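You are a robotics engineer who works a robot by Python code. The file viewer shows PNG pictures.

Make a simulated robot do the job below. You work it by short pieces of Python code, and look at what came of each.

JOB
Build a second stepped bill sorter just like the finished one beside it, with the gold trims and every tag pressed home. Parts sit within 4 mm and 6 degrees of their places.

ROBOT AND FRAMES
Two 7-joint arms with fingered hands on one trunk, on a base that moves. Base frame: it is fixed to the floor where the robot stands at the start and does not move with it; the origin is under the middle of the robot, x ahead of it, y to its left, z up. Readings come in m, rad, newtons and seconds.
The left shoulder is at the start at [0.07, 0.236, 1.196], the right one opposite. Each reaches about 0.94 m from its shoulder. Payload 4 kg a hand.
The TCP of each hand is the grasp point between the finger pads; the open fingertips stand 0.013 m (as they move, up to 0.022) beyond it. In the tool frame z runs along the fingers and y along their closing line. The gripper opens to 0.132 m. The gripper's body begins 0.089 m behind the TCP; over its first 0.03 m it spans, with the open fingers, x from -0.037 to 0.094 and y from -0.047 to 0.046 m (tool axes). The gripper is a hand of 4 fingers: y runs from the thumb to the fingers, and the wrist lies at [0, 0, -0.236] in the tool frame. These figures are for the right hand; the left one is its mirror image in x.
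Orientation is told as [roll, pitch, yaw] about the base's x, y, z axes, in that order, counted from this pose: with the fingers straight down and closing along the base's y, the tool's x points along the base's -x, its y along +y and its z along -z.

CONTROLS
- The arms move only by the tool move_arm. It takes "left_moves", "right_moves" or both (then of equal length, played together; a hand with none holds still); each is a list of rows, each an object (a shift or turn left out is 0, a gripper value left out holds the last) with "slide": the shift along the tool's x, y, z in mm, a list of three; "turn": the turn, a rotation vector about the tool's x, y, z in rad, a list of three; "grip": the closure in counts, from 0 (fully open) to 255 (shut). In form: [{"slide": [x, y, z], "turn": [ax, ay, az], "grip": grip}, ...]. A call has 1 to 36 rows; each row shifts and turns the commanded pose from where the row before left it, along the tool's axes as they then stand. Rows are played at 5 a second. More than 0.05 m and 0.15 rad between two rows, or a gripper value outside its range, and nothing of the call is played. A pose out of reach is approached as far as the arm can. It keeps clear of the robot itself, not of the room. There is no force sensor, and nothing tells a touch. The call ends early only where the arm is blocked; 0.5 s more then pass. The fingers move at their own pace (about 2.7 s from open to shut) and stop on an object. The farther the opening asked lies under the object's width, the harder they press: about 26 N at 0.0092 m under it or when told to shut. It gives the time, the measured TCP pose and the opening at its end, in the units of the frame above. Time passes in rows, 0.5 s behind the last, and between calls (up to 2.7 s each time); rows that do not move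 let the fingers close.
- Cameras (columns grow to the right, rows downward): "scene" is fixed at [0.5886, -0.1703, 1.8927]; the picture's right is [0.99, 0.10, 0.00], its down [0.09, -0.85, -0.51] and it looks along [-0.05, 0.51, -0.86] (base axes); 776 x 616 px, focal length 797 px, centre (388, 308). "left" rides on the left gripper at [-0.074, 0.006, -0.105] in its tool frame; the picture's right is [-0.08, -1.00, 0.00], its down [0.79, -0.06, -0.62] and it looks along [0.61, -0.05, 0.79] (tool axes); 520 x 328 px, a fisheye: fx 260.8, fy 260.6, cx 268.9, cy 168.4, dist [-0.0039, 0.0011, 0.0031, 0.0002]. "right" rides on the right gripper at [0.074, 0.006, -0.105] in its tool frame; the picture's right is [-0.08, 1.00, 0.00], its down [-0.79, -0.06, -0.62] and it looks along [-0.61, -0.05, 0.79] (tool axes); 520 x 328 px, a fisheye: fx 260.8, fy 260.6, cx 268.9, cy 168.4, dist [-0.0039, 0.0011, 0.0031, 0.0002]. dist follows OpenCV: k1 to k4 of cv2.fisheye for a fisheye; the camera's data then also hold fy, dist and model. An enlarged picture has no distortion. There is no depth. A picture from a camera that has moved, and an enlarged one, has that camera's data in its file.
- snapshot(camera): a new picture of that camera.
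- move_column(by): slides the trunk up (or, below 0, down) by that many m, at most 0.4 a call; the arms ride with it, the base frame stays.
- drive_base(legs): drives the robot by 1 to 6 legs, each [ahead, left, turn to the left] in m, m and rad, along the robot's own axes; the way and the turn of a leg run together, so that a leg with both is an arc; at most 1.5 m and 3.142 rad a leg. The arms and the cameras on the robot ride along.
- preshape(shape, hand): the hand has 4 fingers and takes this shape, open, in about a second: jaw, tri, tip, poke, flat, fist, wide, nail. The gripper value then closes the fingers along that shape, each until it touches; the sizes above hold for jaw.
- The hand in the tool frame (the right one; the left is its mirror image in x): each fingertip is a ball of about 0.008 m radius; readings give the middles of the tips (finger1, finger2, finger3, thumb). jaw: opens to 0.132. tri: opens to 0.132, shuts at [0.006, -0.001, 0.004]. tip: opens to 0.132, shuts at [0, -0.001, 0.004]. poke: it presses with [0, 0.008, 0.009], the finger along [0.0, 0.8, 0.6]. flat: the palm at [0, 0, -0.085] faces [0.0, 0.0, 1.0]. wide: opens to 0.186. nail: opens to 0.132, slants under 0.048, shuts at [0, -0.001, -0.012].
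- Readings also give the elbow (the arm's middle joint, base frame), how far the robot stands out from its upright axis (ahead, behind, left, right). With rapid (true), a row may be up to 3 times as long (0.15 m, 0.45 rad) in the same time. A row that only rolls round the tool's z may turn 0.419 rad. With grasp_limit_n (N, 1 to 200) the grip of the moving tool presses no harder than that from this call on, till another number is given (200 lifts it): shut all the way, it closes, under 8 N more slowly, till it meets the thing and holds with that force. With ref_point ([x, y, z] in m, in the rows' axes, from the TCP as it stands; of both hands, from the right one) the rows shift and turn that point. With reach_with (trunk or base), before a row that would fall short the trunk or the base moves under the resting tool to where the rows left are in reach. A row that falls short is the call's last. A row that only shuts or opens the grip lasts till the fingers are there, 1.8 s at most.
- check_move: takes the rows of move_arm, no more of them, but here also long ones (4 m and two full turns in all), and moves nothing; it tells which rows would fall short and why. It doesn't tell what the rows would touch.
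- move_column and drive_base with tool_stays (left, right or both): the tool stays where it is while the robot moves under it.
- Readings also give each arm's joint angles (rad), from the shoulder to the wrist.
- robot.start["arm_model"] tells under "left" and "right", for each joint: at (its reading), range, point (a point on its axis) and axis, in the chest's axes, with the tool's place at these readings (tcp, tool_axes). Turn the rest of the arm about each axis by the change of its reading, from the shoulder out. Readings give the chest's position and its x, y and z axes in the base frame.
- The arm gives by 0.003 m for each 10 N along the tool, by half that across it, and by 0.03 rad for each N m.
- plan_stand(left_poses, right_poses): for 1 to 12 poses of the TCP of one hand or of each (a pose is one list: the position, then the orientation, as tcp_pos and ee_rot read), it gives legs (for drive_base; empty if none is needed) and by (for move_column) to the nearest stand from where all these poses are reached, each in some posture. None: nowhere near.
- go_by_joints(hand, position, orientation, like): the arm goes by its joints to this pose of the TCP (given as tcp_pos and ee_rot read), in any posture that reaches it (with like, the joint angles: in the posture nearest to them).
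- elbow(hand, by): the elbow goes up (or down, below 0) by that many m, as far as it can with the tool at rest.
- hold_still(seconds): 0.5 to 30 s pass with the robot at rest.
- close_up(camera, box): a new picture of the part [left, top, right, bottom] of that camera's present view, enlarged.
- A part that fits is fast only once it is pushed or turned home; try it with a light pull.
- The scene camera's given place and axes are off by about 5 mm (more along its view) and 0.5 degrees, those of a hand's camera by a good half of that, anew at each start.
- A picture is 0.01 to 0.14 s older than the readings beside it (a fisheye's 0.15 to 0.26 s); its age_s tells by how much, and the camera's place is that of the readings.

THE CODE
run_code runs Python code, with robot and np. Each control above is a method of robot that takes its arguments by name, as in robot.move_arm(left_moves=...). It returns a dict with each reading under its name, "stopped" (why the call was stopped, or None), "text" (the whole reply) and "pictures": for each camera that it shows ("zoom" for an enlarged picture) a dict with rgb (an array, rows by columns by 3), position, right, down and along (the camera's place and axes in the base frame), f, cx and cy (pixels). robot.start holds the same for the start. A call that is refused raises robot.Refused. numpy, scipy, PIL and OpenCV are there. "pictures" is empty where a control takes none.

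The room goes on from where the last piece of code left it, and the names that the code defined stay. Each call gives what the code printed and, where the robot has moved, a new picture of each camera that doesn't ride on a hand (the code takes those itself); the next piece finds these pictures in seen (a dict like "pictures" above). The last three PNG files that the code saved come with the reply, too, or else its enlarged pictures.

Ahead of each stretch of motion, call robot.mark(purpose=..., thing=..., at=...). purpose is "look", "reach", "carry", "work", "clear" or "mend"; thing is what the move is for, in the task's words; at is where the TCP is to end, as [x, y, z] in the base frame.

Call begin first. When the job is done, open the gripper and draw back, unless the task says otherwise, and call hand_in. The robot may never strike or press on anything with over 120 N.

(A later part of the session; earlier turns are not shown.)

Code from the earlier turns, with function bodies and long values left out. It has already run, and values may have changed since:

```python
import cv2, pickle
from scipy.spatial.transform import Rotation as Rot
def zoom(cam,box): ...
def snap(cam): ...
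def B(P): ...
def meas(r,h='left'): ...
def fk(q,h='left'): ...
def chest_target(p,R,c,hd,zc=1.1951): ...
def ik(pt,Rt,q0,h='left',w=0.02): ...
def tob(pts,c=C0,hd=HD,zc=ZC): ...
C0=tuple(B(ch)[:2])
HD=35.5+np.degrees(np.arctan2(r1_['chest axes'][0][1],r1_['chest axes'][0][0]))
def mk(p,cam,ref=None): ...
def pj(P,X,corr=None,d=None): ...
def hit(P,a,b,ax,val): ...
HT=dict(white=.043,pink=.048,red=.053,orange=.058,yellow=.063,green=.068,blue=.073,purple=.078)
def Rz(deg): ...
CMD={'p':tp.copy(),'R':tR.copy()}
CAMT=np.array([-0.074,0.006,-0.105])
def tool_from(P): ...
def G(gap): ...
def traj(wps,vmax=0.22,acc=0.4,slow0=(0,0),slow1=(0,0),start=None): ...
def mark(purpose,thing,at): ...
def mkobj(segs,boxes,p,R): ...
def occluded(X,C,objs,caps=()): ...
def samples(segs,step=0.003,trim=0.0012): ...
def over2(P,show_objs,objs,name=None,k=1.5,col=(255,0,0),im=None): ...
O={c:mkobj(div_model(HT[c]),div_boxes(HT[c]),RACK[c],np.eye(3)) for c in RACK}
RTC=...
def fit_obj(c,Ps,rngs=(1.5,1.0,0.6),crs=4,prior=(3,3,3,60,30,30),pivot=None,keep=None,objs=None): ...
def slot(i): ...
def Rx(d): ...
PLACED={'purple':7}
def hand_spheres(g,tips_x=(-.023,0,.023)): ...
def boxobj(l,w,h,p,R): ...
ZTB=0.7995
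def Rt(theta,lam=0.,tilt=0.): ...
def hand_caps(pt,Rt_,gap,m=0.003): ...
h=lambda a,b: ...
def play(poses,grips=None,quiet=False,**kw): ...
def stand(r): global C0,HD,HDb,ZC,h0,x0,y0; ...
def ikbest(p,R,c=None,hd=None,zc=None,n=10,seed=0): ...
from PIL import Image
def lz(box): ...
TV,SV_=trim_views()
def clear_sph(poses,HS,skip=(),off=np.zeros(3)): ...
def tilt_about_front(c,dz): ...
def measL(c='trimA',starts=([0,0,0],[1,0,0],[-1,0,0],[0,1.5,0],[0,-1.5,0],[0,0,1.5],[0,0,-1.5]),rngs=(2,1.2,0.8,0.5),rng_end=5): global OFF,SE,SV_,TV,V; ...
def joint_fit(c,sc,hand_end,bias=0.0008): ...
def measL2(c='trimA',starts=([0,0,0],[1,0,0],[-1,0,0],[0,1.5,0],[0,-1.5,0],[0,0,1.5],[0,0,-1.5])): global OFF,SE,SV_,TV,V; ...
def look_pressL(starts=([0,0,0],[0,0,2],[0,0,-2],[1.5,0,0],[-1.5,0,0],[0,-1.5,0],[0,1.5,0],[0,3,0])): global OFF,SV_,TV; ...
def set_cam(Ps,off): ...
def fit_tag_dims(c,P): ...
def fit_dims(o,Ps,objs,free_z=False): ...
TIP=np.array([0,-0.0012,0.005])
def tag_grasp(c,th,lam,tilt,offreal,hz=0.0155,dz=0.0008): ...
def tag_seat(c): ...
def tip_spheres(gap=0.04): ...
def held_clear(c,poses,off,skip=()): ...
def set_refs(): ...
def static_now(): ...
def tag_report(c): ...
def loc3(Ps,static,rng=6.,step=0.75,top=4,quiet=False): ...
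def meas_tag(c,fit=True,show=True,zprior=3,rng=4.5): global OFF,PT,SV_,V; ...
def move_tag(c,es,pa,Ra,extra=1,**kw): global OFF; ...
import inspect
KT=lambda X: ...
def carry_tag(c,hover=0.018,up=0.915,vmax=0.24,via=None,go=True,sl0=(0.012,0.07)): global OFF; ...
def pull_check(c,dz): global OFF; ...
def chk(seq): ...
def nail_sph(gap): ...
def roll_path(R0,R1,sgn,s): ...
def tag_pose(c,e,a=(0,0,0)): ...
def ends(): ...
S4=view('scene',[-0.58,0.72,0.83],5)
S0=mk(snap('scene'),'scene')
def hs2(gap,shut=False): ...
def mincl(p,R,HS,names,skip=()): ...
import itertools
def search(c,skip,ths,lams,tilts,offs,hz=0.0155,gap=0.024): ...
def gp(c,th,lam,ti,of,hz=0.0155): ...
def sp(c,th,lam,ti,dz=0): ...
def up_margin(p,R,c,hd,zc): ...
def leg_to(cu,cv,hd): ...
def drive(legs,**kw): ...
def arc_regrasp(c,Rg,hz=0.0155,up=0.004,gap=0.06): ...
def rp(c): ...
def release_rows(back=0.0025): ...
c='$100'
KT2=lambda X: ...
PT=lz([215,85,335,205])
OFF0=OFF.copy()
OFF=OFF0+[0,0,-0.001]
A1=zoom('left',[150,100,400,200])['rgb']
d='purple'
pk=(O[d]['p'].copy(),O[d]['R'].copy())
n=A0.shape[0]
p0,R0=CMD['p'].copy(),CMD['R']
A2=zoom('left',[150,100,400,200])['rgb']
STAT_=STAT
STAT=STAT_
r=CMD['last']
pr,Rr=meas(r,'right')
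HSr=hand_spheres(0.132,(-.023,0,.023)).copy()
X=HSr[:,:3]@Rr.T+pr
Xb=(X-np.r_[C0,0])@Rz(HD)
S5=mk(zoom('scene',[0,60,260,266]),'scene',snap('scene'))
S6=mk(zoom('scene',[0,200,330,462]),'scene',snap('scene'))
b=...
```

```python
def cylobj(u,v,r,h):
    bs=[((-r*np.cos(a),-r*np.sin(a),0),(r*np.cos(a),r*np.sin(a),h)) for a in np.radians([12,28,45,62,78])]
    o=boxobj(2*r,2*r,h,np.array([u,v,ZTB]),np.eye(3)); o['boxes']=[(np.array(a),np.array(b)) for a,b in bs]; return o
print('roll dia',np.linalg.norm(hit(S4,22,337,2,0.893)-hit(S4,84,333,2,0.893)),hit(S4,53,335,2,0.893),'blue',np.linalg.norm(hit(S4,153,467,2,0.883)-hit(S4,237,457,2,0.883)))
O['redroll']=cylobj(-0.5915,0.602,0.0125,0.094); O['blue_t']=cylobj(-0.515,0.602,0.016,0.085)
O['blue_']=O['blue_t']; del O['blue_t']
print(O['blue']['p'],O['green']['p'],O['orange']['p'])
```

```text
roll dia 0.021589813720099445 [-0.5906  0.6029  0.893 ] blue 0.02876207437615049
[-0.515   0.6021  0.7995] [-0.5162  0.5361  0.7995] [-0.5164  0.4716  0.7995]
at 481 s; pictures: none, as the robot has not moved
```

```python
for k in ('blue','green','orange'): O['tube_'+k]=O.pop(k)
O['tube_blue']=O.pop('blue_')
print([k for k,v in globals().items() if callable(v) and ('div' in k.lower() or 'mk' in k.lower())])
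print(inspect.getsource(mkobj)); print(O['yellow'].keys()); 
print([np.round(np.array(b)*1e3,1).tolist() for b in O['yellow']['boxes']]); print([np.round(np.array(b)*1e3,1).tolist() for b in O['red']['boxes']])
print(sorted(set(np.round(np.array(O['yellow']['segs']).reshape(-1,3)[:,2]*1e3,1))),sorted(set(np.round(np.array(O['red']['segs']).reshape(-1,3)[:,2]*1e3,1))))
```

```text
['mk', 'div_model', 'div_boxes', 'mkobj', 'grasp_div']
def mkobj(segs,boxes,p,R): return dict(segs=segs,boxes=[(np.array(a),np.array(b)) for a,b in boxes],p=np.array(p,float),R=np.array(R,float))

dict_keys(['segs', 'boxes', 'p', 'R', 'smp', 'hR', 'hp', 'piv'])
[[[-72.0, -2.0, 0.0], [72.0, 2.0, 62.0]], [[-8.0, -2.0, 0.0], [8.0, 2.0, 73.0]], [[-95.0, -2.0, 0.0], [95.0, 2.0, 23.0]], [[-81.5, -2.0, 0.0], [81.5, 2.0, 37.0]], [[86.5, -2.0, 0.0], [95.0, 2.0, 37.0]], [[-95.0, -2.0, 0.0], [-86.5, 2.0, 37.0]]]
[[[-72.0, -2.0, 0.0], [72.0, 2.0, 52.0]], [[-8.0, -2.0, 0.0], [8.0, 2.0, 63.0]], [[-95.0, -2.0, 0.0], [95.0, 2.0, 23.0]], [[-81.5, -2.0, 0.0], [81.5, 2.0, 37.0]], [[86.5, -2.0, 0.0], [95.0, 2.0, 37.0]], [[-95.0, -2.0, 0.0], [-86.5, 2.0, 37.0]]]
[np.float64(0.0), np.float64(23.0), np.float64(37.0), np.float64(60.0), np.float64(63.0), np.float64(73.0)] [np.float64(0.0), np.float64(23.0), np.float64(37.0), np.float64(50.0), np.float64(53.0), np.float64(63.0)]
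at 481 s; pictures: none, as the robot has not moved
```

```python
for k,p,yaw in (('orange',[0.5322,0.7202,0.8025],-4.16),('green',[0.5361,0.7760,0.8025],-4.14),('blue',[0.5383,0.8039,0.8025],-4.14)):
    dh=HT[k]-HT['yellow']; f=lambda a: np.array(a,float)+([0,0,dh] if a[2]>0.045 else [0,0,0])
    o=mkobj([(f(a),f(b)) for a,b in O['yellow']['segs']],[(f(a),f(b)) for a,b in O['yellow']['boxes']],p,Rz(yaw)@Rx(-0.4)); 
    print(k,np.round(np.array(p)-slot(PLACED[k]),4))
    o['smp']=samples(o['segs'],0.003); O[k]=o
print(len(O['yellow']['smp'][0]),len(O['green']['smp'][0]))
over2(SV_[0],[O['blue'],O['green']],O.values(),'a.png',k=1.2)
c20=O['$20']; NM2=['sheet','sheetfoot','redroll','tube_blue','shelf']
res=[]
for dth,lam,ti in itertools.product((-6,0,6),(-10,-5,-2,2,5),(0,5,10,15,20,25,30,35)):
    R=Rt(15.7+dth,lam,ti); pin=c20['p']+[0,0,0.0155]; d=mincl(pin-R@TIP,R,hs2(0.054),NM2); d['shelf']+=0.008
    res.append((min(d.values()),dth,lam,ti,{k:round(v*1e3) for k,v in d.items() if v<0.025}))
res.sort(key=lambda a:-a[0])
for x in [x for x in res if x[1]==0 and x[2] in(-5,-2,2)][:14]: print(round(x[0]*1e3,1),*x[1:])
```

```text
orange [-0.0001  0.      0.    ]
green [-0.0003 -0.     -0.    ]
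blue [-0.0001 -0.     -0.    ]
350 358
14.1 0 2 35 {'redroll': 14, 'shelf': 14}
12.9 0 2 30 {'redroll': 13, 'shelf': 14}
11.7 0 2 25 {'redroll': 12, 'shelf': 14}
10.8 0 2 20 {'sheet': 21, 'redroll': 11, 'shelf': 14}
10.5 0 2 15 {'sheet': 15, 'redroll': 11, 'shelf': 14}
10.5 0 -2 35 {'redroll': 10, 'shelf': 14}
9.9 0 2 10 {'sheet': 10, 'redroll': 10, 'shelf': 14}
9.4 0 -2 30 {'redroll': 9, 'shelf': 14}
8.3 0 -2 25 {'redroll': 8, 'shelf': 14}
7.9 0 -5 35 {'redroll': 8, 'shelf': 13}
7.8 0 -2 5 {'sheet': 12, 'redroll': 8, 'shelf': 14}
7.7 0 -2 20 {'redroll': 8, 'shelf': 14}
7.4 0 -2 15 {'sheet': 22, 'redroll': 7, 'shelf': 14}
7.3 0 -2 10 {'sheet': 17, 'redroll': 7, 'shelf': 14}
at 481 s; pictures: a.png
```

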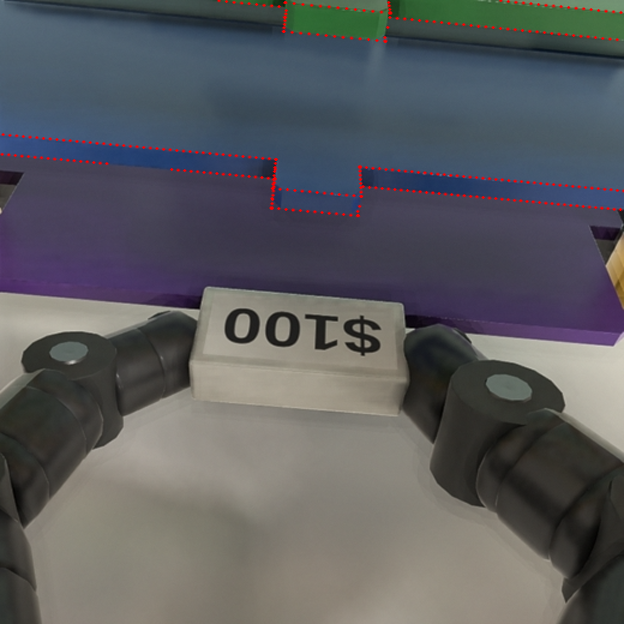

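```python
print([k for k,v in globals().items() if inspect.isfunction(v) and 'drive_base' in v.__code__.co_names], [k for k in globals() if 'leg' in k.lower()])
p,R=gp('$20',375.7,-1,5,0)
for st in ((-0.55,0.03,45),(-0.5,0.03,45),(-0.6,0.03,45),(-0.65,0.03,45),(-0.5,0.03,55)):
    print(st,[x for x in ikbest(p,R,c=st[:2],hd=st[2],zc=1.29,n=14) if x[2][2]>1.15][:1])
pre=release_rows(0.0045); p0,R0=CMD['p'].copy(),CMD['R']
O[c]['p'],O[c]['R']=tag_seat(c); STAT.append(c)
pe=np.array([0.52,0.79,1.0])
poses,fr=traj([(p0+[0,-0.004,0.04],R0,0.025),(pe,Rt(280,0,-5))],vmax=0.22,slow0=(0.012,0.08),start=pre[-1])
print(clear_sph(poses,hs2(0.056),off=OFF0),chk(pre+poses))
mark('clear','$100 tag',pe); g=G(0.054)
r=play(pre+poses,[None,None,g,g,g]+[g]*len(poses))
```

```text
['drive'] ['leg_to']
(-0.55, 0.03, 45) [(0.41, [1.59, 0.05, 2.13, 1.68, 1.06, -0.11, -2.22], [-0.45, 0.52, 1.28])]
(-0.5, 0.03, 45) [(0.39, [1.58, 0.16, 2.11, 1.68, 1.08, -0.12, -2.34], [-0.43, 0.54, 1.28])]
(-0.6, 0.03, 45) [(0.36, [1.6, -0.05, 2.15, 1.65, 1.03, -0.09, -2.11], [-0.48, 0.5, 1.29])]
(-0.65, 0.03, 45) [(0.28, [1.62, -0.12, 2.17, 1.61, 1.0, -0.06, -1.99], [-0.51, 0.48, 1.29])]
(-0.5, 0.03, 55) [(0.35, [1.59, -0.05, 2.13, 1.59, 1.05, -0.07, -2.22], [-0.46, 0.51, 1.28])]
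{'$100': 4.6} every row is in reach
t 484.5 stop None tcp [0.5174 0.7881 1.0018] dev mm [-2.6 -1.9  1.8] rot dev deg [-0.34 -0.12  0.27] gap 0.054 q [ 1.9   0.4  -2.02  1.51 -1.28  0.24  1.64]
at 485 s; pictures: scene
```

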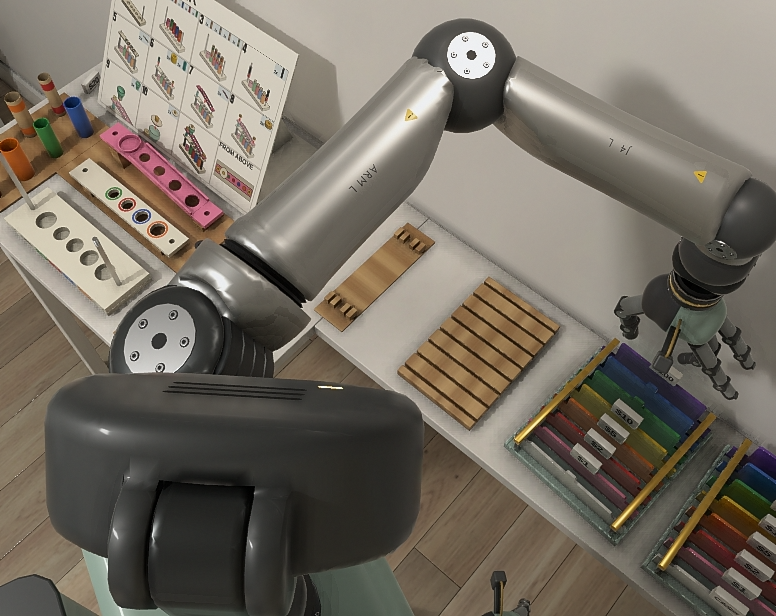

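```python
def upq(p,R,c,hd,zc,q7):
    pt_,Rt_=chest_target(p,R,c,hd,zc); q,e,m,pts=ik(pt_,Rt_,np.array([1.6,1.2,-2.1,1.5,-1.1,0.0,q7]))
    ok=e<0.002 and Rot.from_matrix(fk(q)[1]@Rt_.T).magnitude()<0.01
    return ok,round(float(m),2),np.round(q,2).tolist(),np.round(tob(pts[3],c,hd,zc)[0],2).tolist()
for st in ((-0.55,0.03,45),(-0.45,0.03,45),(-0.35,0.03,45),(-0.35,0.0,60),(-0.25,0.03,45),(-0.25,0.0,60)):
    print(st,upq(p,R,st[:2],st[2],1.29,2.5))
    print('    far',upq(np.array([-0.61,0.83,0.82]),Rt(200,0,-15),st[:2],st[2],1.29,-0.5))
```

```text
(-0.55, 0.03, 45) (True, 0.16, [0.8, 1.39, -1.18, 1.67, -1.12, -0.15, 2.84], [-0.85, 0.53, 1.24])
    far (True, 0.5, [1.12, 1.23, -1.5, 1.06, -0.96, 0.19, -0.57], [-0.8, 0.56, 1.23])
(-0.45, 0.03, 45) (True, 0.28, [0.4, 1.6, -0.97, 1.69, -0.92, -0.01, 2.72], [-0.8, 0.5, 1.29])
    far (True, 0.52, [0.98, 1.35, -1.43, 1.01, -0.94, 0.3, -0.72], [-0.74, 0.54, 1.24])
(-0.35, 0.03, 45) (True, 0.43, [0.68, 1.74, -1.42, 1.62, -0.75, 0.13, 2.57], [-0.72, 0.48, 1.32])
    far (True, 0.55, [0.9, 1.4, -1.45, 0.82, -0.92, 0.49, -0.89], [-0.65, 0.53, 1.24])
(-0.35, 0.0, 60) (True, 0.35, [1.11, 1.29, -1.48, 1.32, -1.12, 0.01, 2.39], [-0.74, 0.44, 1.24])
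    far (True, 0.21, [1.32, 0.8, -2.35, 0.37, -0.58, 0.92, -0.54], [-0.6, 0.5, 1.21])
(-0.25, 0.03, 45) (True, 0.58, [0.72, 1.81, -1.62, 1.46, -0.63, 0.31, 2.42], [-0.64, 0.46, 1.33])
    far (True, 0.44, [0.98, 1.33, -1.9, 0.47, -0.7, 0.9, -0.87], [-0.54, 0.54, 1.22])
(-0.25, 0.0, 60) (True, 0.37, [1.01, 1.38, -1.43, 1.17, -1.09, 0.13, 2.17], [-0.67, 0.42, 1.24])
    far (np.False_, 0.02, [1.15, 0.88, -2.54, 0.18, -0.0, 1.13, -0.12], [-0.54, 0.48, 1.17])
at 485 s; pictures: none, as the robot has not moved
```

```python
def legs_via(pts):
    c=np.array(C0,float); hd=HD; L=[]
    for cu,cv,h2 in pts:
        d=np.array([cu,cv])-c; th=np.radians(h2-hd); a=np.radians(hd)+th/2; k=1 if abs(th)<1e-4 else (th/2)/np.sin(th/2)
        L.append([float(k*d@[np.cos(a),np.sin(a)]),float(k*d@[-np.sin(a),np.cos(a)]),float(th)]); c=np.array([cu,cv]); hd=h2
    return L
mark('reach','$20 tag',p)
L=legs_via([(0.24,0.025,45),(-0.33,0.025,45)]); print(L)
r=drive(L); print(B(np.array(r['left_elbow'])))
V=snap('left'); Image.fromarray(cv2.resize(V['rgb'],None,fx=2,fy=2)).save('a.png')
```

```text
[[-0.23425069081927574, 0.0874919066195622, -0.4091937210605385], [-0.40305086527633216, 0.4030508652763321, 0.0]]
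stopped None
stand [-0.33   0.024] 44.7 1.2888
tcp [-0.0155  0.5588  1.0031] dev [-7.5  1.3  3.1] [-0.21  0.17  0.29]
[-0.2995  0.5441  1.3815]
at 490 s; pictures: scene, a.png
```

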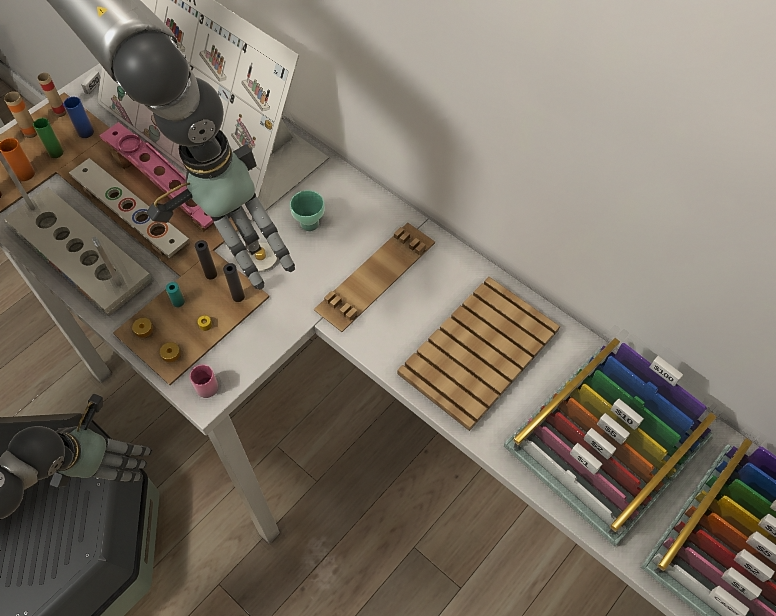

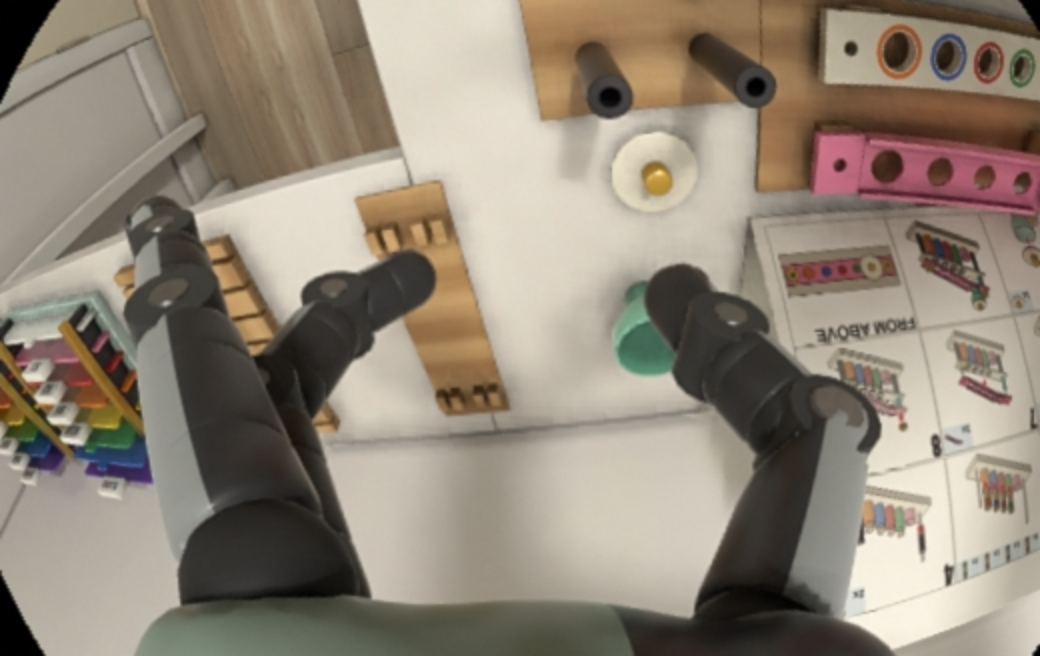

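```python
pm_,Rm_=meas(r); CMD['p']=pm_-np.array([0,0,0.002])
pl1=np.array([-0.645,0.67,0.97]); Rl1=Rt(305,0,0)
poses,fr=traj([(np.array([-0.5,0.6,1.01]),Rt(295,0,0),0.1),(pl1,Rl1)],vmax=0.24)
print(len(poses),clear_sph(poses,hs2(0.054)),chk(poses+[(p+[0,0,0.04],R),(p,R)]))
r=play(poses+[poses[-1]]*2); print(B(np.array(r['left_elbow'])))
V=snap('left'); Image.fromarray(cv2.resize(V['rgb'],None,fx=2,fy=2,interpolation=cv2.INTER_CUBIC)).save('a.png')
```

```text
17 {} left hand would fall short: row 9, 10, 11, 12, 13, 14, 15, 16, 17, 18, 19 (row 9: joint 3, 5 at its end (1 is at the shoulder); short by 0.003 m and 0.0 rad; another posture of the arm reaches the last pose; with reach_with the ro
t 492.1 stop None tcp [-0.3573  0.5882  1.009 ] dev mm [287.7 -81.8  39. ] rot dev deg [  0.99   0.19 -21.51] gap 0.054 q [ 2.55  1.36 -2.54  2.21 -1.46  0.11  1.78]
!! left hand out of reach, approached as far as the arm can: row 9 (row 9: joint 3, 5 at its end (1 is at the shoulder); short by 0.003 m and 0.0 rad)
[-0.636   0.5283  1.3476]
at 492 s; pictures: scene, a.png
```

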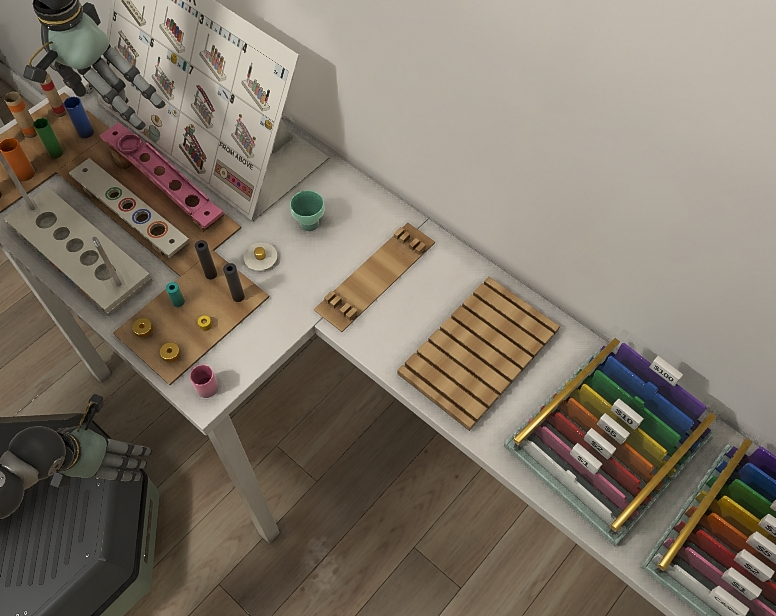

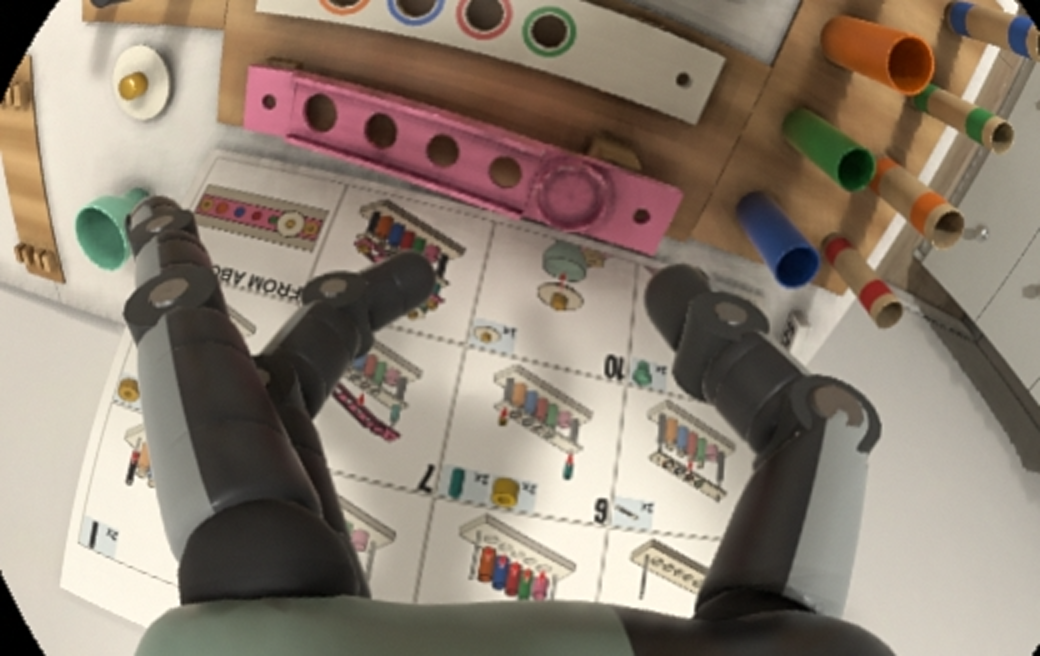

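```python
pm_,Rm_=meas(r); CMD['p']=pm_-np.array([0,0,0.001]); CMD['R']=poses[8][1]; print(poses[8][0],np.degrees(Rot.from_matrix(Rm_@CMD['R'].T).as_rotvec()))
def lean(th,deg,dirdeg):
    ax=np.array([-np.sin(np.radians(dirdeg)),np.cos(np.radians(dirdeg)),0]); return Rot.from_rotvec(ax*np.radians(deg)).as_matrix()@Rt(th,0,0)
for ti,zm in ((10,0.98),(15,0.98),(20,0.97)):
    Rl1=lean(305,ti*0.6,250)
    poses,fr=traj([(np.array([-0.5,0.62,zm]),lean(295,ti,250),0.1),(pl1,Rl1)],vmax=0.24)
    print(ti,len(poses),clear_sph(poses,hs2(0.054)),chk(poses+[(np.array([-0.62,0.688,0.9]),Rt(350,0,5)),(p+[0,0,0.04],R),(p,R)]))
```

```text
[-0.362   0.5883  1.0075] [-0.4491  0.0116 -0.4907]
10 10 {} left hand would fall short: row 1, 2, 3, 4, 5, 6, 7, 8, 9, 10, 11, 12, 13 (row 1: joint 3, 5 at its end (1 is at the shoulder); short by 0.007 m and 0.017 rad; another posture of the arm reaches the last pose; with reach_with the 
15 10 {} left hand would fall short: row 1, 2, 3, 4, 5, 6, 7, 8, 9, 10, 11, 12, 13 (row 1: joint 3, 5 at its end (1 is at the shoulder); short by 0.007 m and 0.017 rad; another posture of the arm reaches the last pose; with reach_with the 
20 10 {} left hand would fall short: row 1, 2, 3, 4, 5, 6, 7, 8, 9, 10, 11, 12, 13 (row 1: joint 3, 5 at its end (1 is at the shoulder); short by 0.007 m and 0.017 rad; another posture of the arm reaches the last pose; with reach_with the
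at 492 s; pictures: scene
```

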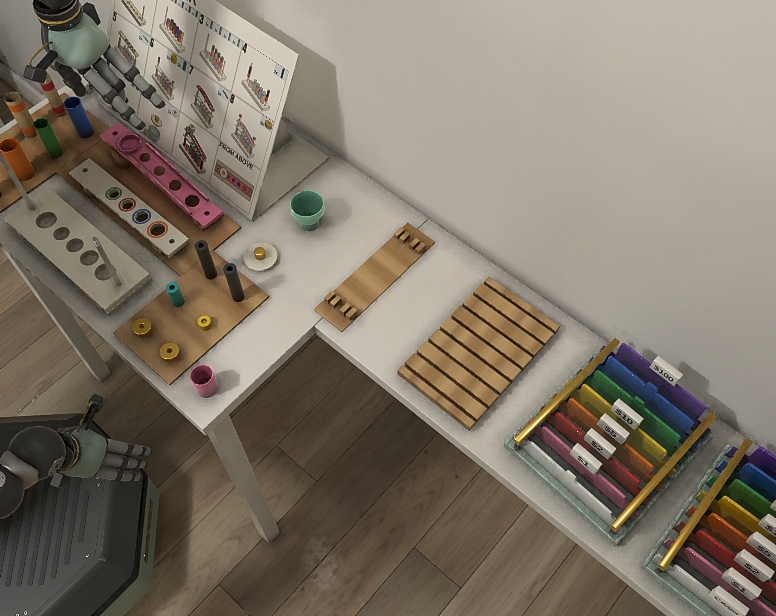

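```python
p0=CMD['p'].copy()
for ti,zm,dr in ((15,0.97,190),(25,0.96,190),(25,0.96,220),(30,0.95,200)):
    Rl1=lean(305,ti*0.5,dr+20)
    poses,fr=traj([(np.array([-0.385,0.60,zm]),lean(285,ti*0.6,dr),0.02),(np.array([-0.52,0.64,zm]),lean(295,ti,dr),0.08),(pl1,Rl1)],vmax=0.24)
    print(ti,len(poses),clear_sph(poses,hs2(0.054)),chk(poses+[(np.array([-0.62,0.688,0.9]),Rt(350,0,5)),(p+[0,0,0.04],R),(p,R)]))
```

```text
15 10 {} left hand would fall short: row 1, 2, 3, 4, 5, 6, 7, 8, 9, 10, 11, 12, 13 (row 1: joint 3, 5 at its end (1 is at the shoulder); short by 0.006 m and 0.017 rad; another posture of the arm reaches the last pose; with reach_with the 
25 11 {} left hand would fall short: row 2, 3, 4, 5, 6, 7, 8, 9, 10, 11, 12, 13, 14 (row 2: joint 3, 5 at its end (1 is at the shoulder); short by 0.014 m and 0.07 rad; another posture of the arm reaches the last pose; with reach_with the 
25 11 {} left hand would fall short: row 2, 3, 4, 5, 6, 7, 8, 9, 10, 11, 12, 13, 14 (row 2: joint 3, 5 at its end (1 is at the shoulder); short by 0.014 m and 0.07 rad; another posture of the arm reaches the last pose; with reach_with the 
30 11 {} left hand would fall short: row 2, 3, 4, 5, 6, 7, 8, 9, 10, 11, 12, 13, 14 (row 2: joint 3, 5 at its end (1 is at the shoulder); short by 0.014 m and 0.07 rad; another posture of the arm reaches the last pose; with reach_with the
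at 492 s; pictures: scene
```

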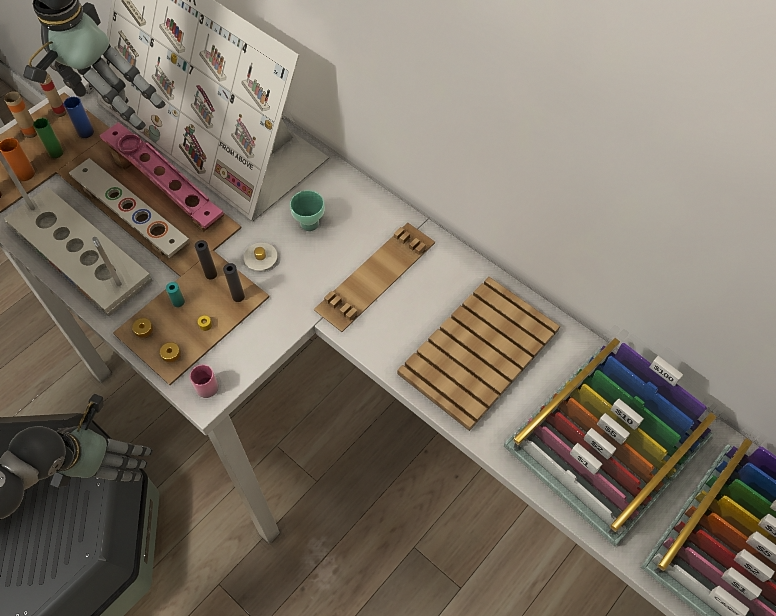

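```python
r=robot.move_column(by=0.11,tool_stays='left'); stand(r); pm_,Rm_=meas(r); print(r['stopped'],pm_,np.round(r['left_joint angles'],2),B(np.array(r['left_elbow'])),np.degrees(Rot.from_matrix(Rm_@CMD['R'].T).as_rotvec()))
CMD['p']=pm_-np.array([0,0,0.001]); CMD['last']=r
for ti,zm,dr in ((0,0.98,250),(10,0.98,220),(15,0.97,220)):
    Rl1=lean(305,ti*0.5,dr+20)
    poses,fr=traj([(np.array([-0.52,0.63,zm]),lean(295,ti,dr),0.08),(pl1,Rl1)],vmax=0.24)
    print(ti,len(poses),clear_sph(poses,hs2(0.054)),chk(poses+[(np.array([-0.62,0.688,0.9]),Rt(350,0,5)),(p+[0,0,0.04],R),(p,R)]))
```

```text
stand [-0.33   0.024] 44.7 1.3979
None [-0.3579  0.5882  1.0086] [ 2.19  1.32 -2.56  2.12 -1.17 -0.09  1.74] [-0.6141  0.5445  1.4352] [-0.3935  0.023   0.1396]
0 10 {} every row is in reach
10 10 {} every row is in reach
15 10 {} every row is in reach
at 494 s; pictures: scene
```

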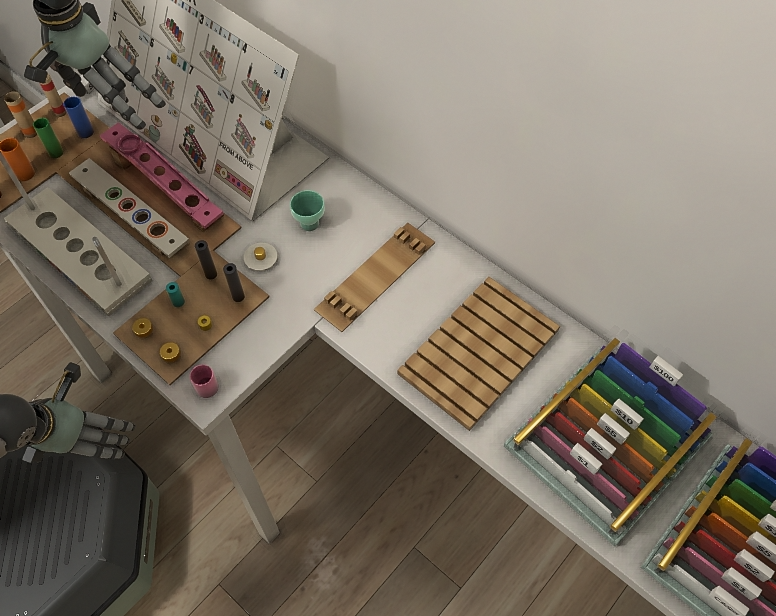

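```python
Rl1=Rt(305,0,0)
poses,fr=traj([(np.array([-0.52,0.63,0.98]),Rt(295,0,0),0.08),(pl1,Rl1)],vmax=0.24)
r=play(poses+[poses[-1]]*2); print(B(np.array(r['left_elbow'])))
V=snap('left'); Image.fromarray(cv2.resize(V['rgb'],None,fx=2,fy=2,interpolation=cv2.INTER_CUBIC)).save('a.png')
```

```text
t 497.3 stop None tcp [-0.6454  0.6697  0.9713] dev mm [-0.4 -0.3  1.3] rot dev deg [-0.24  0.04  0.09] gap 0.054 q [ 1.65  1.89 -1.98  1.6  -1.25 -0.03  1.1 ]
[-0.7481  0.4197  1.3803]
at 497 s; pictures: scene, a.png
```

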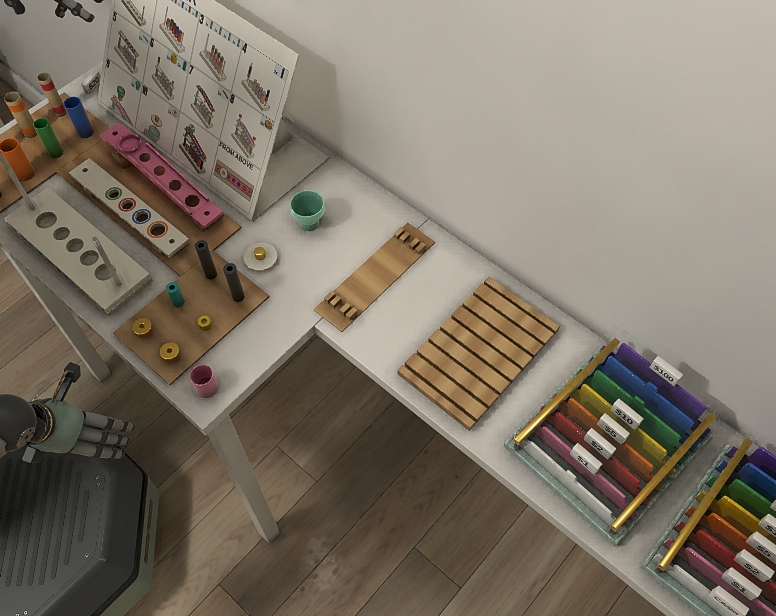

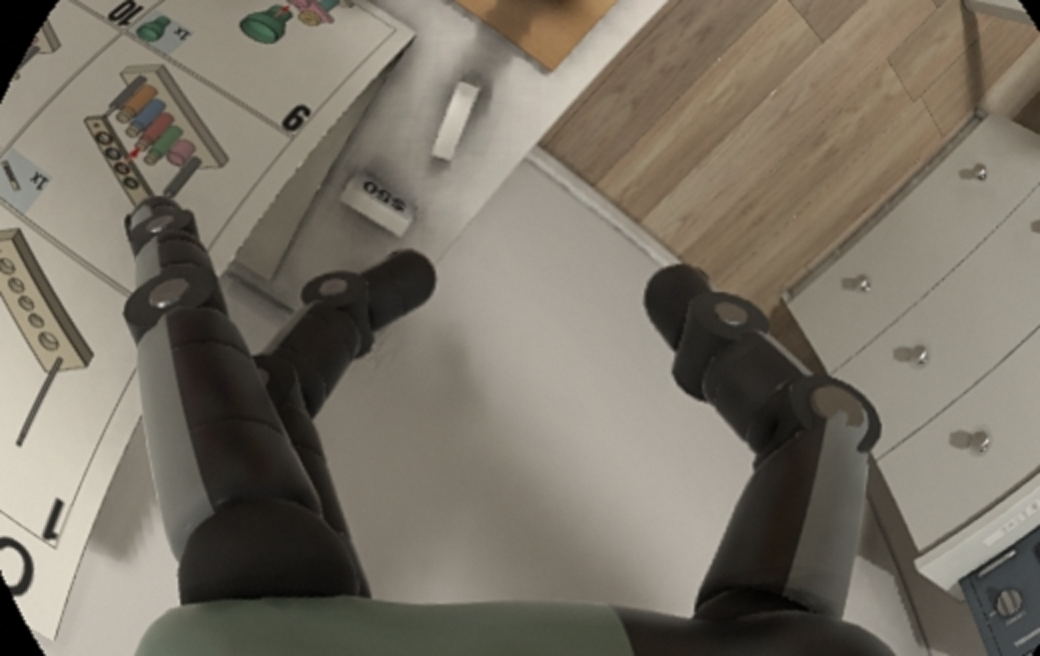

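```python
PT=lz([120,20,290,200]); VV=mk(V,'left')
def tagobj(p,yaw):
    o=boxobj(0.042,0.011,0.022,np.array(p),Rz(yaw)); o['segs']=O['$10']['segs']; o['smp']=O['$10']['smp']; return o
for a,b in ((341,200),(403,237),(432,156),(448,161),(460,82),(478,87)): print(np.round(hit(VV,*h(a,b),2,ZTB+0.022),4))
print('wall/table corner',hit(VV,*h(290,310),2,ZTB),hit(VV,*h(272,280),2,ZTB),'dresser foot',hit(VV,*h(783,297),2,0.1),hit(VV,*h(985,115),2,0.1), 'wall floor',hit(VV,*h(600,195),2,0))
Image.fromarray(cv2.resize(PT['rgb'],None,fx=2,fy=2,interpolation=cv2.INTER_CUBIC)).save('a.png')
```

```text
[-0.5816  0.7613  0.8215]
[-0.6228  0.7596  0.8215]
[-0.6095  0.71    0.8215]
[-0.6178  0.7073  0.8215]
[-0.5981  0.6697  0.8215]
[-0.6066  0.6665  0.8215]
wall/table corner [-0.5868  0.8713  0.7995] [-0.5654  0.8563  0.7995] dresser foot [-1.4655  0.728   0.1   ] [-1.4823  0.012   0.1   ] wall floor [-0.9865  0.8625  0.    ]
at 497 s; pictures: a.png
```

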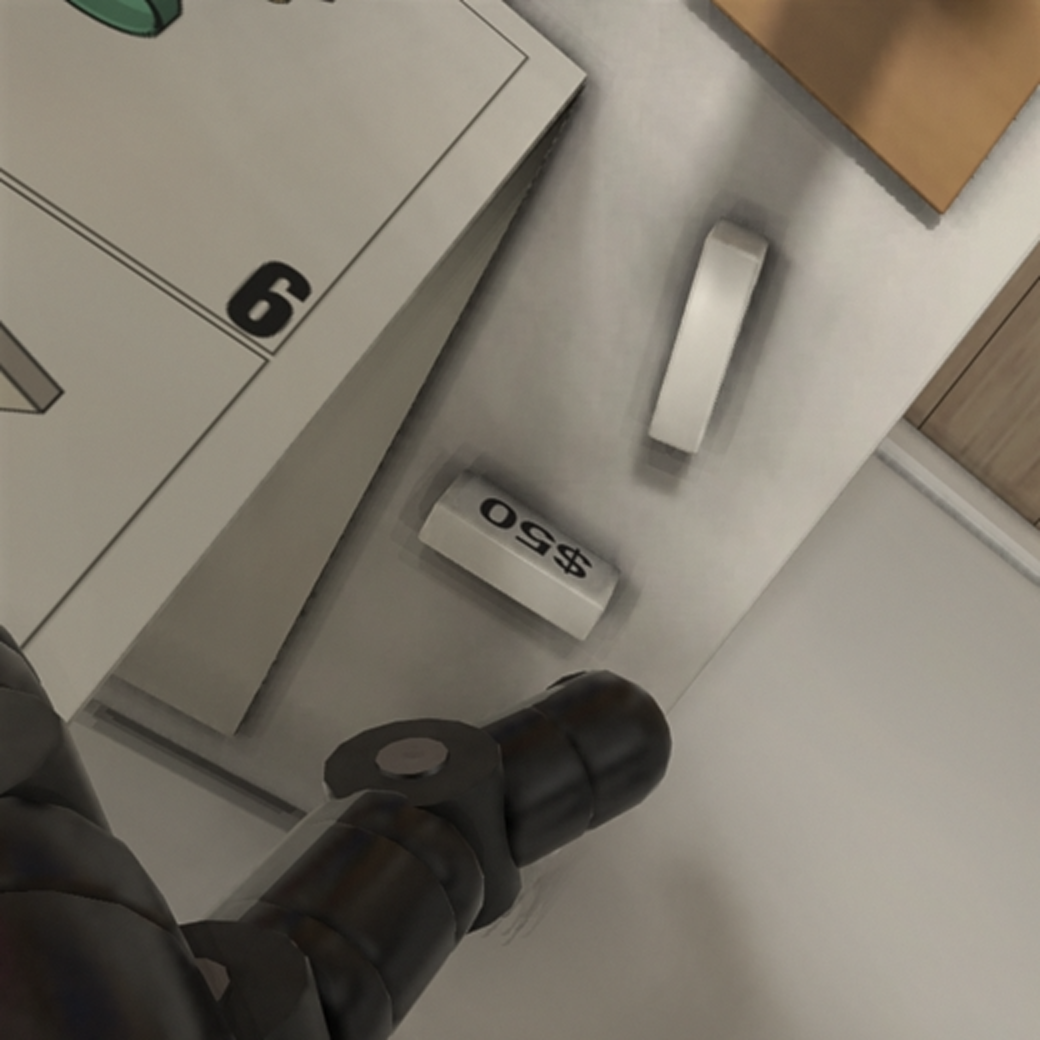

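```python
O['$50']=tagobj([-0.602,0.755,ZTB],2.4)
for k in ('$20','$50'): fit_obj(k,[PT],crs=3,rngs=(1.2,0.7,0.4),prior=(5,5,0.1,1,1,80),pivot=(0,0,0.011))
hh=lambda a,b:((a+.5)/2-.5,(b+.5)/2-.5)
print('sheet corner',hit(PT,*hh(585,78),2,ZTB+0.003),'edge pt',hit(PT,*hh(75,715),0,-0.566),'foot',hit(PT,*hh(237,733),2,ZTB+0.002),'table edge',hit(PT,*hh(880,445),2,ZTB),hit(PT,*hh(680,700),2,ZTB))
im=over2(PT,[O['$20'],O['$50']],O.values(),k=1.6)
T=tagobj([-0.605,0.825,ZTB],0); over2(PT,[T],[T],'a.png',k=1.6,im=im,col=(0,255,0))
def hs3(gap):
    S=hs2(gap); Sx=[]
    for x_ in (-.023,.023):
        for a,b in (((x_,.078,.004),(x_,.079,-.02)),((x_,.089,-.001),(x_,.086,-.022))):
            for s in (0,.5,1): Sx.append(np.r_[np.array(a)*(1-s)+np.array(b)*s,.008+.0015*s])
    return np.vstack([S,Sx])
NM2=['sheet','sheetfoot','redroll','tube_blue','shelf','$20','$50']
def search2(c,ths,lams,tilts,offs,gap,skip=(),hz=0.0155,top=6):
    res=[]; HS=hs3(gap); yaw=np.degrees(np.arctan2(O[c]['R'][1,0],O[c]['R'][0,0]))
    for dth,lam,ti,of in itertools.product(ths,lams,tilts,offs):
        R=Rt(yaw+dth,lam,ti); pin=O[c]['p']+O[c]['R']@[of,0,hz]; d=mincl(pin-R@TIP,R,HS,NM2,[c]+list(skip)); d['shelf']+=0.008; d['sheetfoot']+=0.008
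        res.append((min(d.values()),round((yaw+dth)%360,1),lam,ti,of,{k:round(v*1e3) for k,v in d.items() if v<0.02}))
    res.sort(key=lambda a:-a[0])
    for x in res[:top]: print('  ',round(x[0]*1e3,1),*x[1:])
print('$20 length'); search2('$20',(-90,),(-8,-5,-2,1),(0,5),(0,),0.052,top=4); search2('$20',(-90,),(-8,-5,-2,1),(15,20,25,30),(0,),0.052,top=4)
print('$50 length'); search2('$50',(90,270),(-9,-6,0,6,9),(-30,-20,-10,0,10,20,30),(0,),0.052)
print('$50 thick'); search2('$50',(180,170,190,0),(-8,-4,0,4,8),(-30,-20,-10,20,30),(-0.012,-0.006,0,0.008),0.022)
```

```text
fit $20 [-0.6084  0.6889  0.7965] rot deg xyz [ -0.    -0.   105.37] [(58, 0.13)]
fit $50 [-0.6014  0.7571  0.797 ] rot deg xyz [0.   0.   1.93] [(70, 0.06)]
sheet corner [-0.5642  0.6661  0.8025] edge pt [-0.566  0.74   0.945] foot [-0.5659  0.8545  0.8015] table edge [-0.6526  0.6855  0.7995] [-0.6532  0.7717  0.7995]
$20 length
   2.5 15.4 -8 5 0 {'sheet': 20, 'redroll': 5, 'shelf': 8, '$50': 2}
   1.5 15.4 -8 0 0 {'sheet': 14, 'redroll': 6, 'shelf': 8, '$50': 2}
   1.0 15.4 1 5 0 {'sheet': 4, 'redroll': 11, 'shelf': 12, '$50': 1}
   0.9 15.4 -2 0 0 {'sheet': 4, 'redroll': 10, 'shelf': 11, '$50': 1}
   7.1 15.4 -8 30 0 {'redroll': 7, 'shelf': 8, '$50': 8}
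   6.2 15.4 -8 25 0 {'redroll': 6, 'shelf': 8, '$50': 7}
   5.5 15.4 -8 20 0 {'redroll': 6, 'shelf': 8, '$50': 6}
   5.3 15.4 -5 30 0 {'redroll': 9, 'shelf': 10, '$50': 5}
$50 length
   7.6 91.9 9 10 0 {'sheet': 8, 'sheetfoot': 16, 'shelf': 8}
   7.5 91.9 9 0 0 {'wall': 20, 'sheet': 10, 'sheetfoot': 16, 'shelf': 7}
   7.0 271.9 -6 10 0 {'wall': 20, 'sheet': 7, 'sheetfoot': 15, 'shelf': 9}
   6.9 271.9 -9 10 0 {'sheet': 7, 'sheetfoot': 16, 'shelf': 8}
   3.9 91.9 6 0 0 {'wall': 20, 'sheet': 4, 'sheetfoot': 15, 'shelf': 9}
   2.2 91.9 6 10 0 {'sheet': 2, 'sheetfoot': 15, 'shelf': 9}
$50 thick
   7.9 171.9 -8 -30 -0.012 {'wall': 10, 'shelf': 11, '$20': 8}
   7.9 171.9 -8 -30 -0.006 {'wall': 10, 'shelf': 11, '$20': 8}
   7.8 171.9 -8 -20 0.008 {'wall': 16, 'sheet': 14, 'shelf': 10, '$20': 8}
   7.0 171.9 -8 -30 0.008 {'wall': 10, 'sheet': 18, 'shelf': 11, '$20': 7}
   7.0 171.9 -8 -30 0 {'wall': 10, 'shelf': 11, '$20': 7}
   6.8 181.9 -8 -30 -0.012 {'shelf': 11, '$20': 7}
at 497 s; pictures: a.png
```

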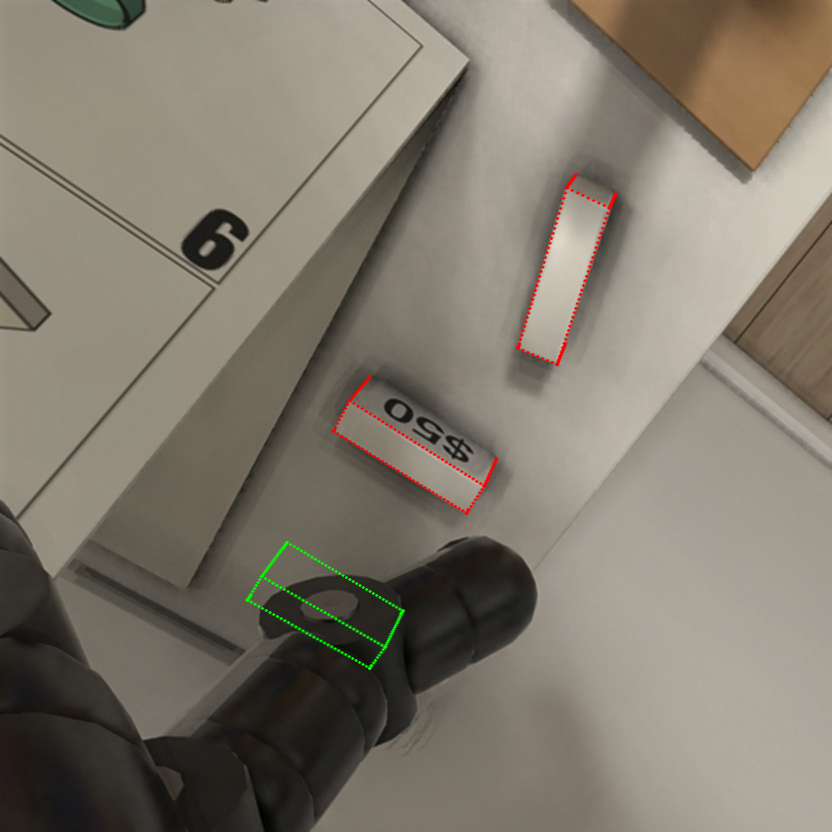

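```python
Z=np.array([[u,v,0.812] for u in np.arange(-0.645,-0.57,0.008) for v in np.arange(0.79,0.87,0.008)])
def vis(pt,R_,gap=0.054):
    C=pt+R_@CAMT; P=dict(VV); P['C']=C; P['R']=P['Rs']=R_@RTC
    q=pj(P,Z); inside=(q[:,0]>15)&(q[:,0]<505)&(q[:,1]>5)&(q[:,1]<300)
    return inside&~occluded(Z,C,[O['sheet']],hand_caps(pt,R_,gap,0.0))
v0=vis(CMD['p'],CMD['R']); print(v0.sum(),len(Z))
O['$20']['p'][2]=ZTB; O['$50']['p']=np.array([-0.6014,0.7555,ZTB]); O['$20']['p'][:2]=[-0.6075,0.688]
pg,Rg=gp('$20',375.4,-3,5,0)
for th,pt in ((320,(-0.635,0.675,0.94)),(335,(-0.63,0.68,0.93)),(335,(-0.64,0.68,0.90)),(350,(-0.64,0.685,0.90)),(360,(-0.645,0.688,0.89)),(375,(-0.645,0.688,0.89)),(375,(-0.66,0.688,0.89))):
    v1=vis(np.array(pt),Rt(th,-2,5)); print(th,pt,'newly seen',(v1&~v0).sum(),'of',(~v0).sum())
```

```text
0 100
320 (-0.635, 0.675, 0.94) newly seen 8 of 100
335 (-0.63, 0.68, 0.93) newly seen 49 of 100
335 (-0.64, 0.68, 0.9) newly seen 62 of 100
350 (-0.64, 0.685, 0.9) newly seen 96 of 100
360 (-0.645, 0.688, 0.89) newly seen 100 of 100
375 (-0.645, 0.688, 0.89) newly seen 62 of 100
375 (-0.66, 0.688, 0.89) newly seen 43 of 100
at 497 s; pictures: none, as the robot has not moved
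```

```python
c='$20'; pv=np.array([-0.641,0.686,0.892]); Rv=Rt(359,-2,5)
poses,fr=traj([(pv,Rv)],vmax=0.24)
cl=clear_sph(poses,hs2(0.054)); ck=chk(poses+[(pg+[0,0,0.03],Rg),(pg,Rg)]); print(len(poses),cl,ck)
assert ck.startswith('every') and not cl
r=play(poses+[poses[-1]]*2)
V=snap('left'); Image.fromarray(cv2.resize(V['rgb'],None,fx=2,fy=2,interpolation=cv2.INTER_CUBIC)).save('a.png')
```

```text
10 {'sheet': -3.4} every row is in reach
Traceback (most recent call last):
  File "code357", line 4, in <module>
    assert ck.startswith('every') and not cl
           ^^^^^^^^^^^^^^^^^^^^^^^^^^^^^^^^^
AssertionError
at 497 s; pictures: scene
```

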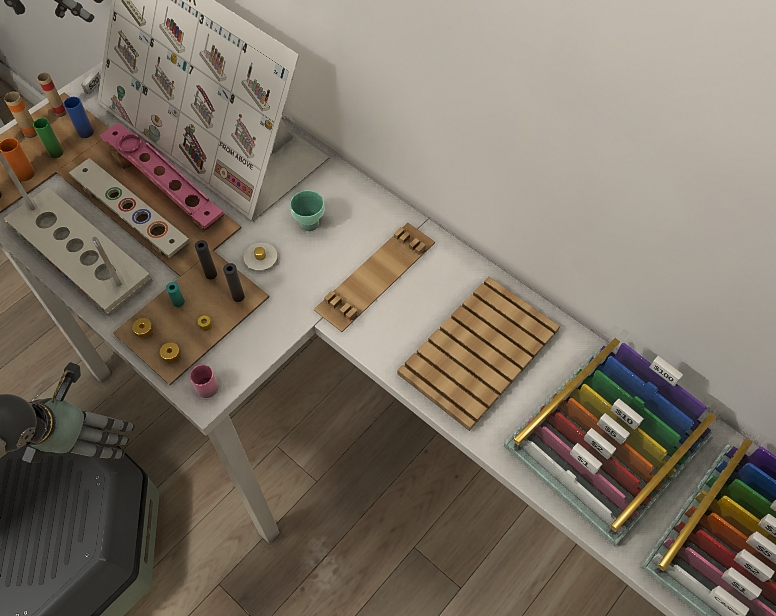

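```python
poses,fr=traj([(np.array([-0.655,0.672,0.965]),Rt(345,0,2),0.02),(pv,Rv)],vmax=0.24)
cl=clear_sph(poses,hs2(0.054)); ck=chk(poses+[(pg+[0,0,0.03],Rg),(pg,Rg)]); print(len(poses),cl,ck)
assert ck.startswith('every') and not cl
r=play(poses+[poses[-1]]*2)
V=snap('left'); Image.fromarray(cv2.resize(V['rgb'],None,fx=2,fy=2,interpolation=cv2.INTER_CUBIC)).save('a.png')
```

```text
10 {} every row is in reach
t 499.8 stop None tcp [-0.6422  0.685   0.8936] dev mm [-1.2 -1.   1.6] rot dev deg [-0.28  0.19  0.27] gap 0.054 q [ 1.68  1.79 -2.3   1.45 -0.89  0.11  2.04]
at 500 s; pictures: scene, a.png
```

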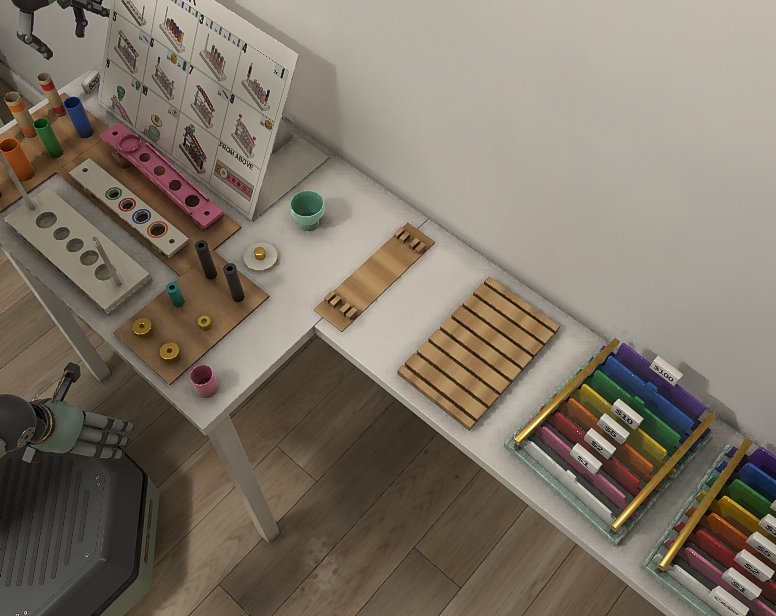

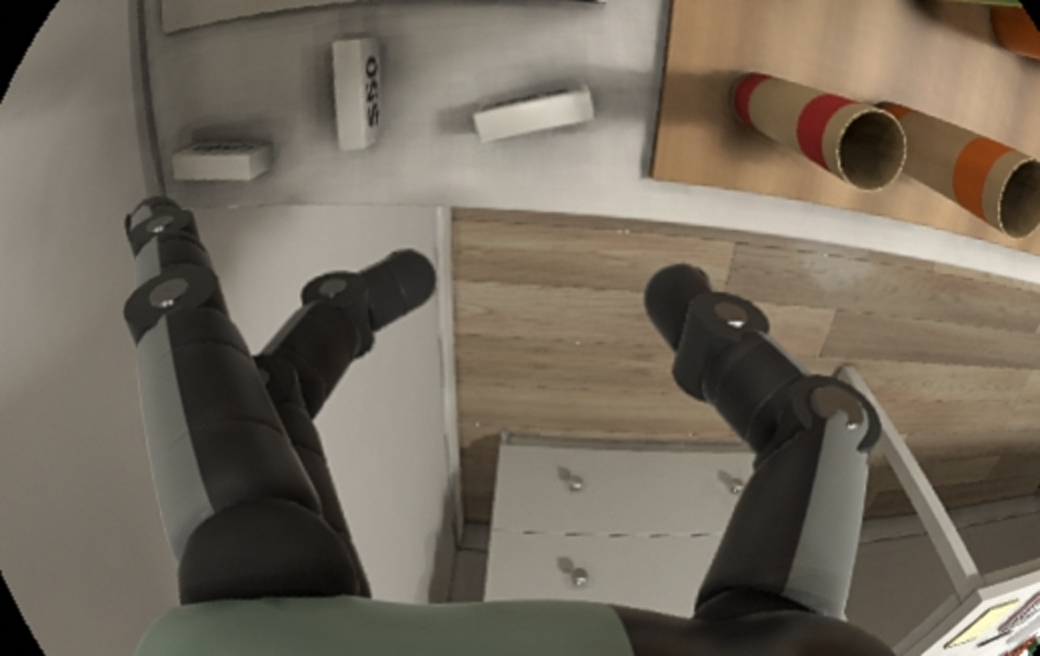

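```python
VV=mk(V,'left'); PA=lz([70,40,160,120]); PB=lz([150,5,320,110]); PC=lz([350,20,470,110])
a=hit(VV,*h(174,178),2,ZTB+0.022); b=hit(VV,*h(253,181),2,ZTB+0.022); print(a,b)
yaw=np.degrees(np.arctan2(*(a-b)[[1,0]])); O['CASH']=tagobj((a+b)/2+Rz(yaw)@[0,-0.0055,-0.022],yaw)
for k,P in (('$20',PB),('$50',PB),('CASH',PA)): fit_obj(k,[P],crs=3,rngs=(1.2,0.7,0.4),prior=(5,5,0.5,1,1,80),pivot=(0,0,0.011))
print('roll top',hit(VV,*h(868,149),2,0.893),'wall',hit(VV,*h(160,170),2,ZTB),'edge',hit(VV,*h(300,206),2,ZTB))
Image.fromarray(np.hstack([over2(PA,[O['CASH']],O.values(),k=1.2),over2(PB,[O['$20'],O['$50']],O.values(),k=1.2)])).save('a.png')
```

```text
[-0.627   0.8432  0.8215] [-0.6306  0.8009  0.8215]
fit $20 [-0.606   0.6892  0.7964] rot deg xyz [ -0.   -0.  105.8] [(52, 0.11)]
fit $50 [-0.599   0.7573  0.7963] rot deg xyz [ 0.   -0.    1.21] [(71, 0.05)]
fit CASH [-0.6245  0.8227  0.7966] rot deg xyz [ 0.   -0.   86.02] [(56, 0.11)]
roll top [-0.5897  0.6081  0.893 ] wall [-0.6283  0.8707  0.7995] edge [-0.6495  0.7916  0.7995]
at 500 s; pictures: a.png
```

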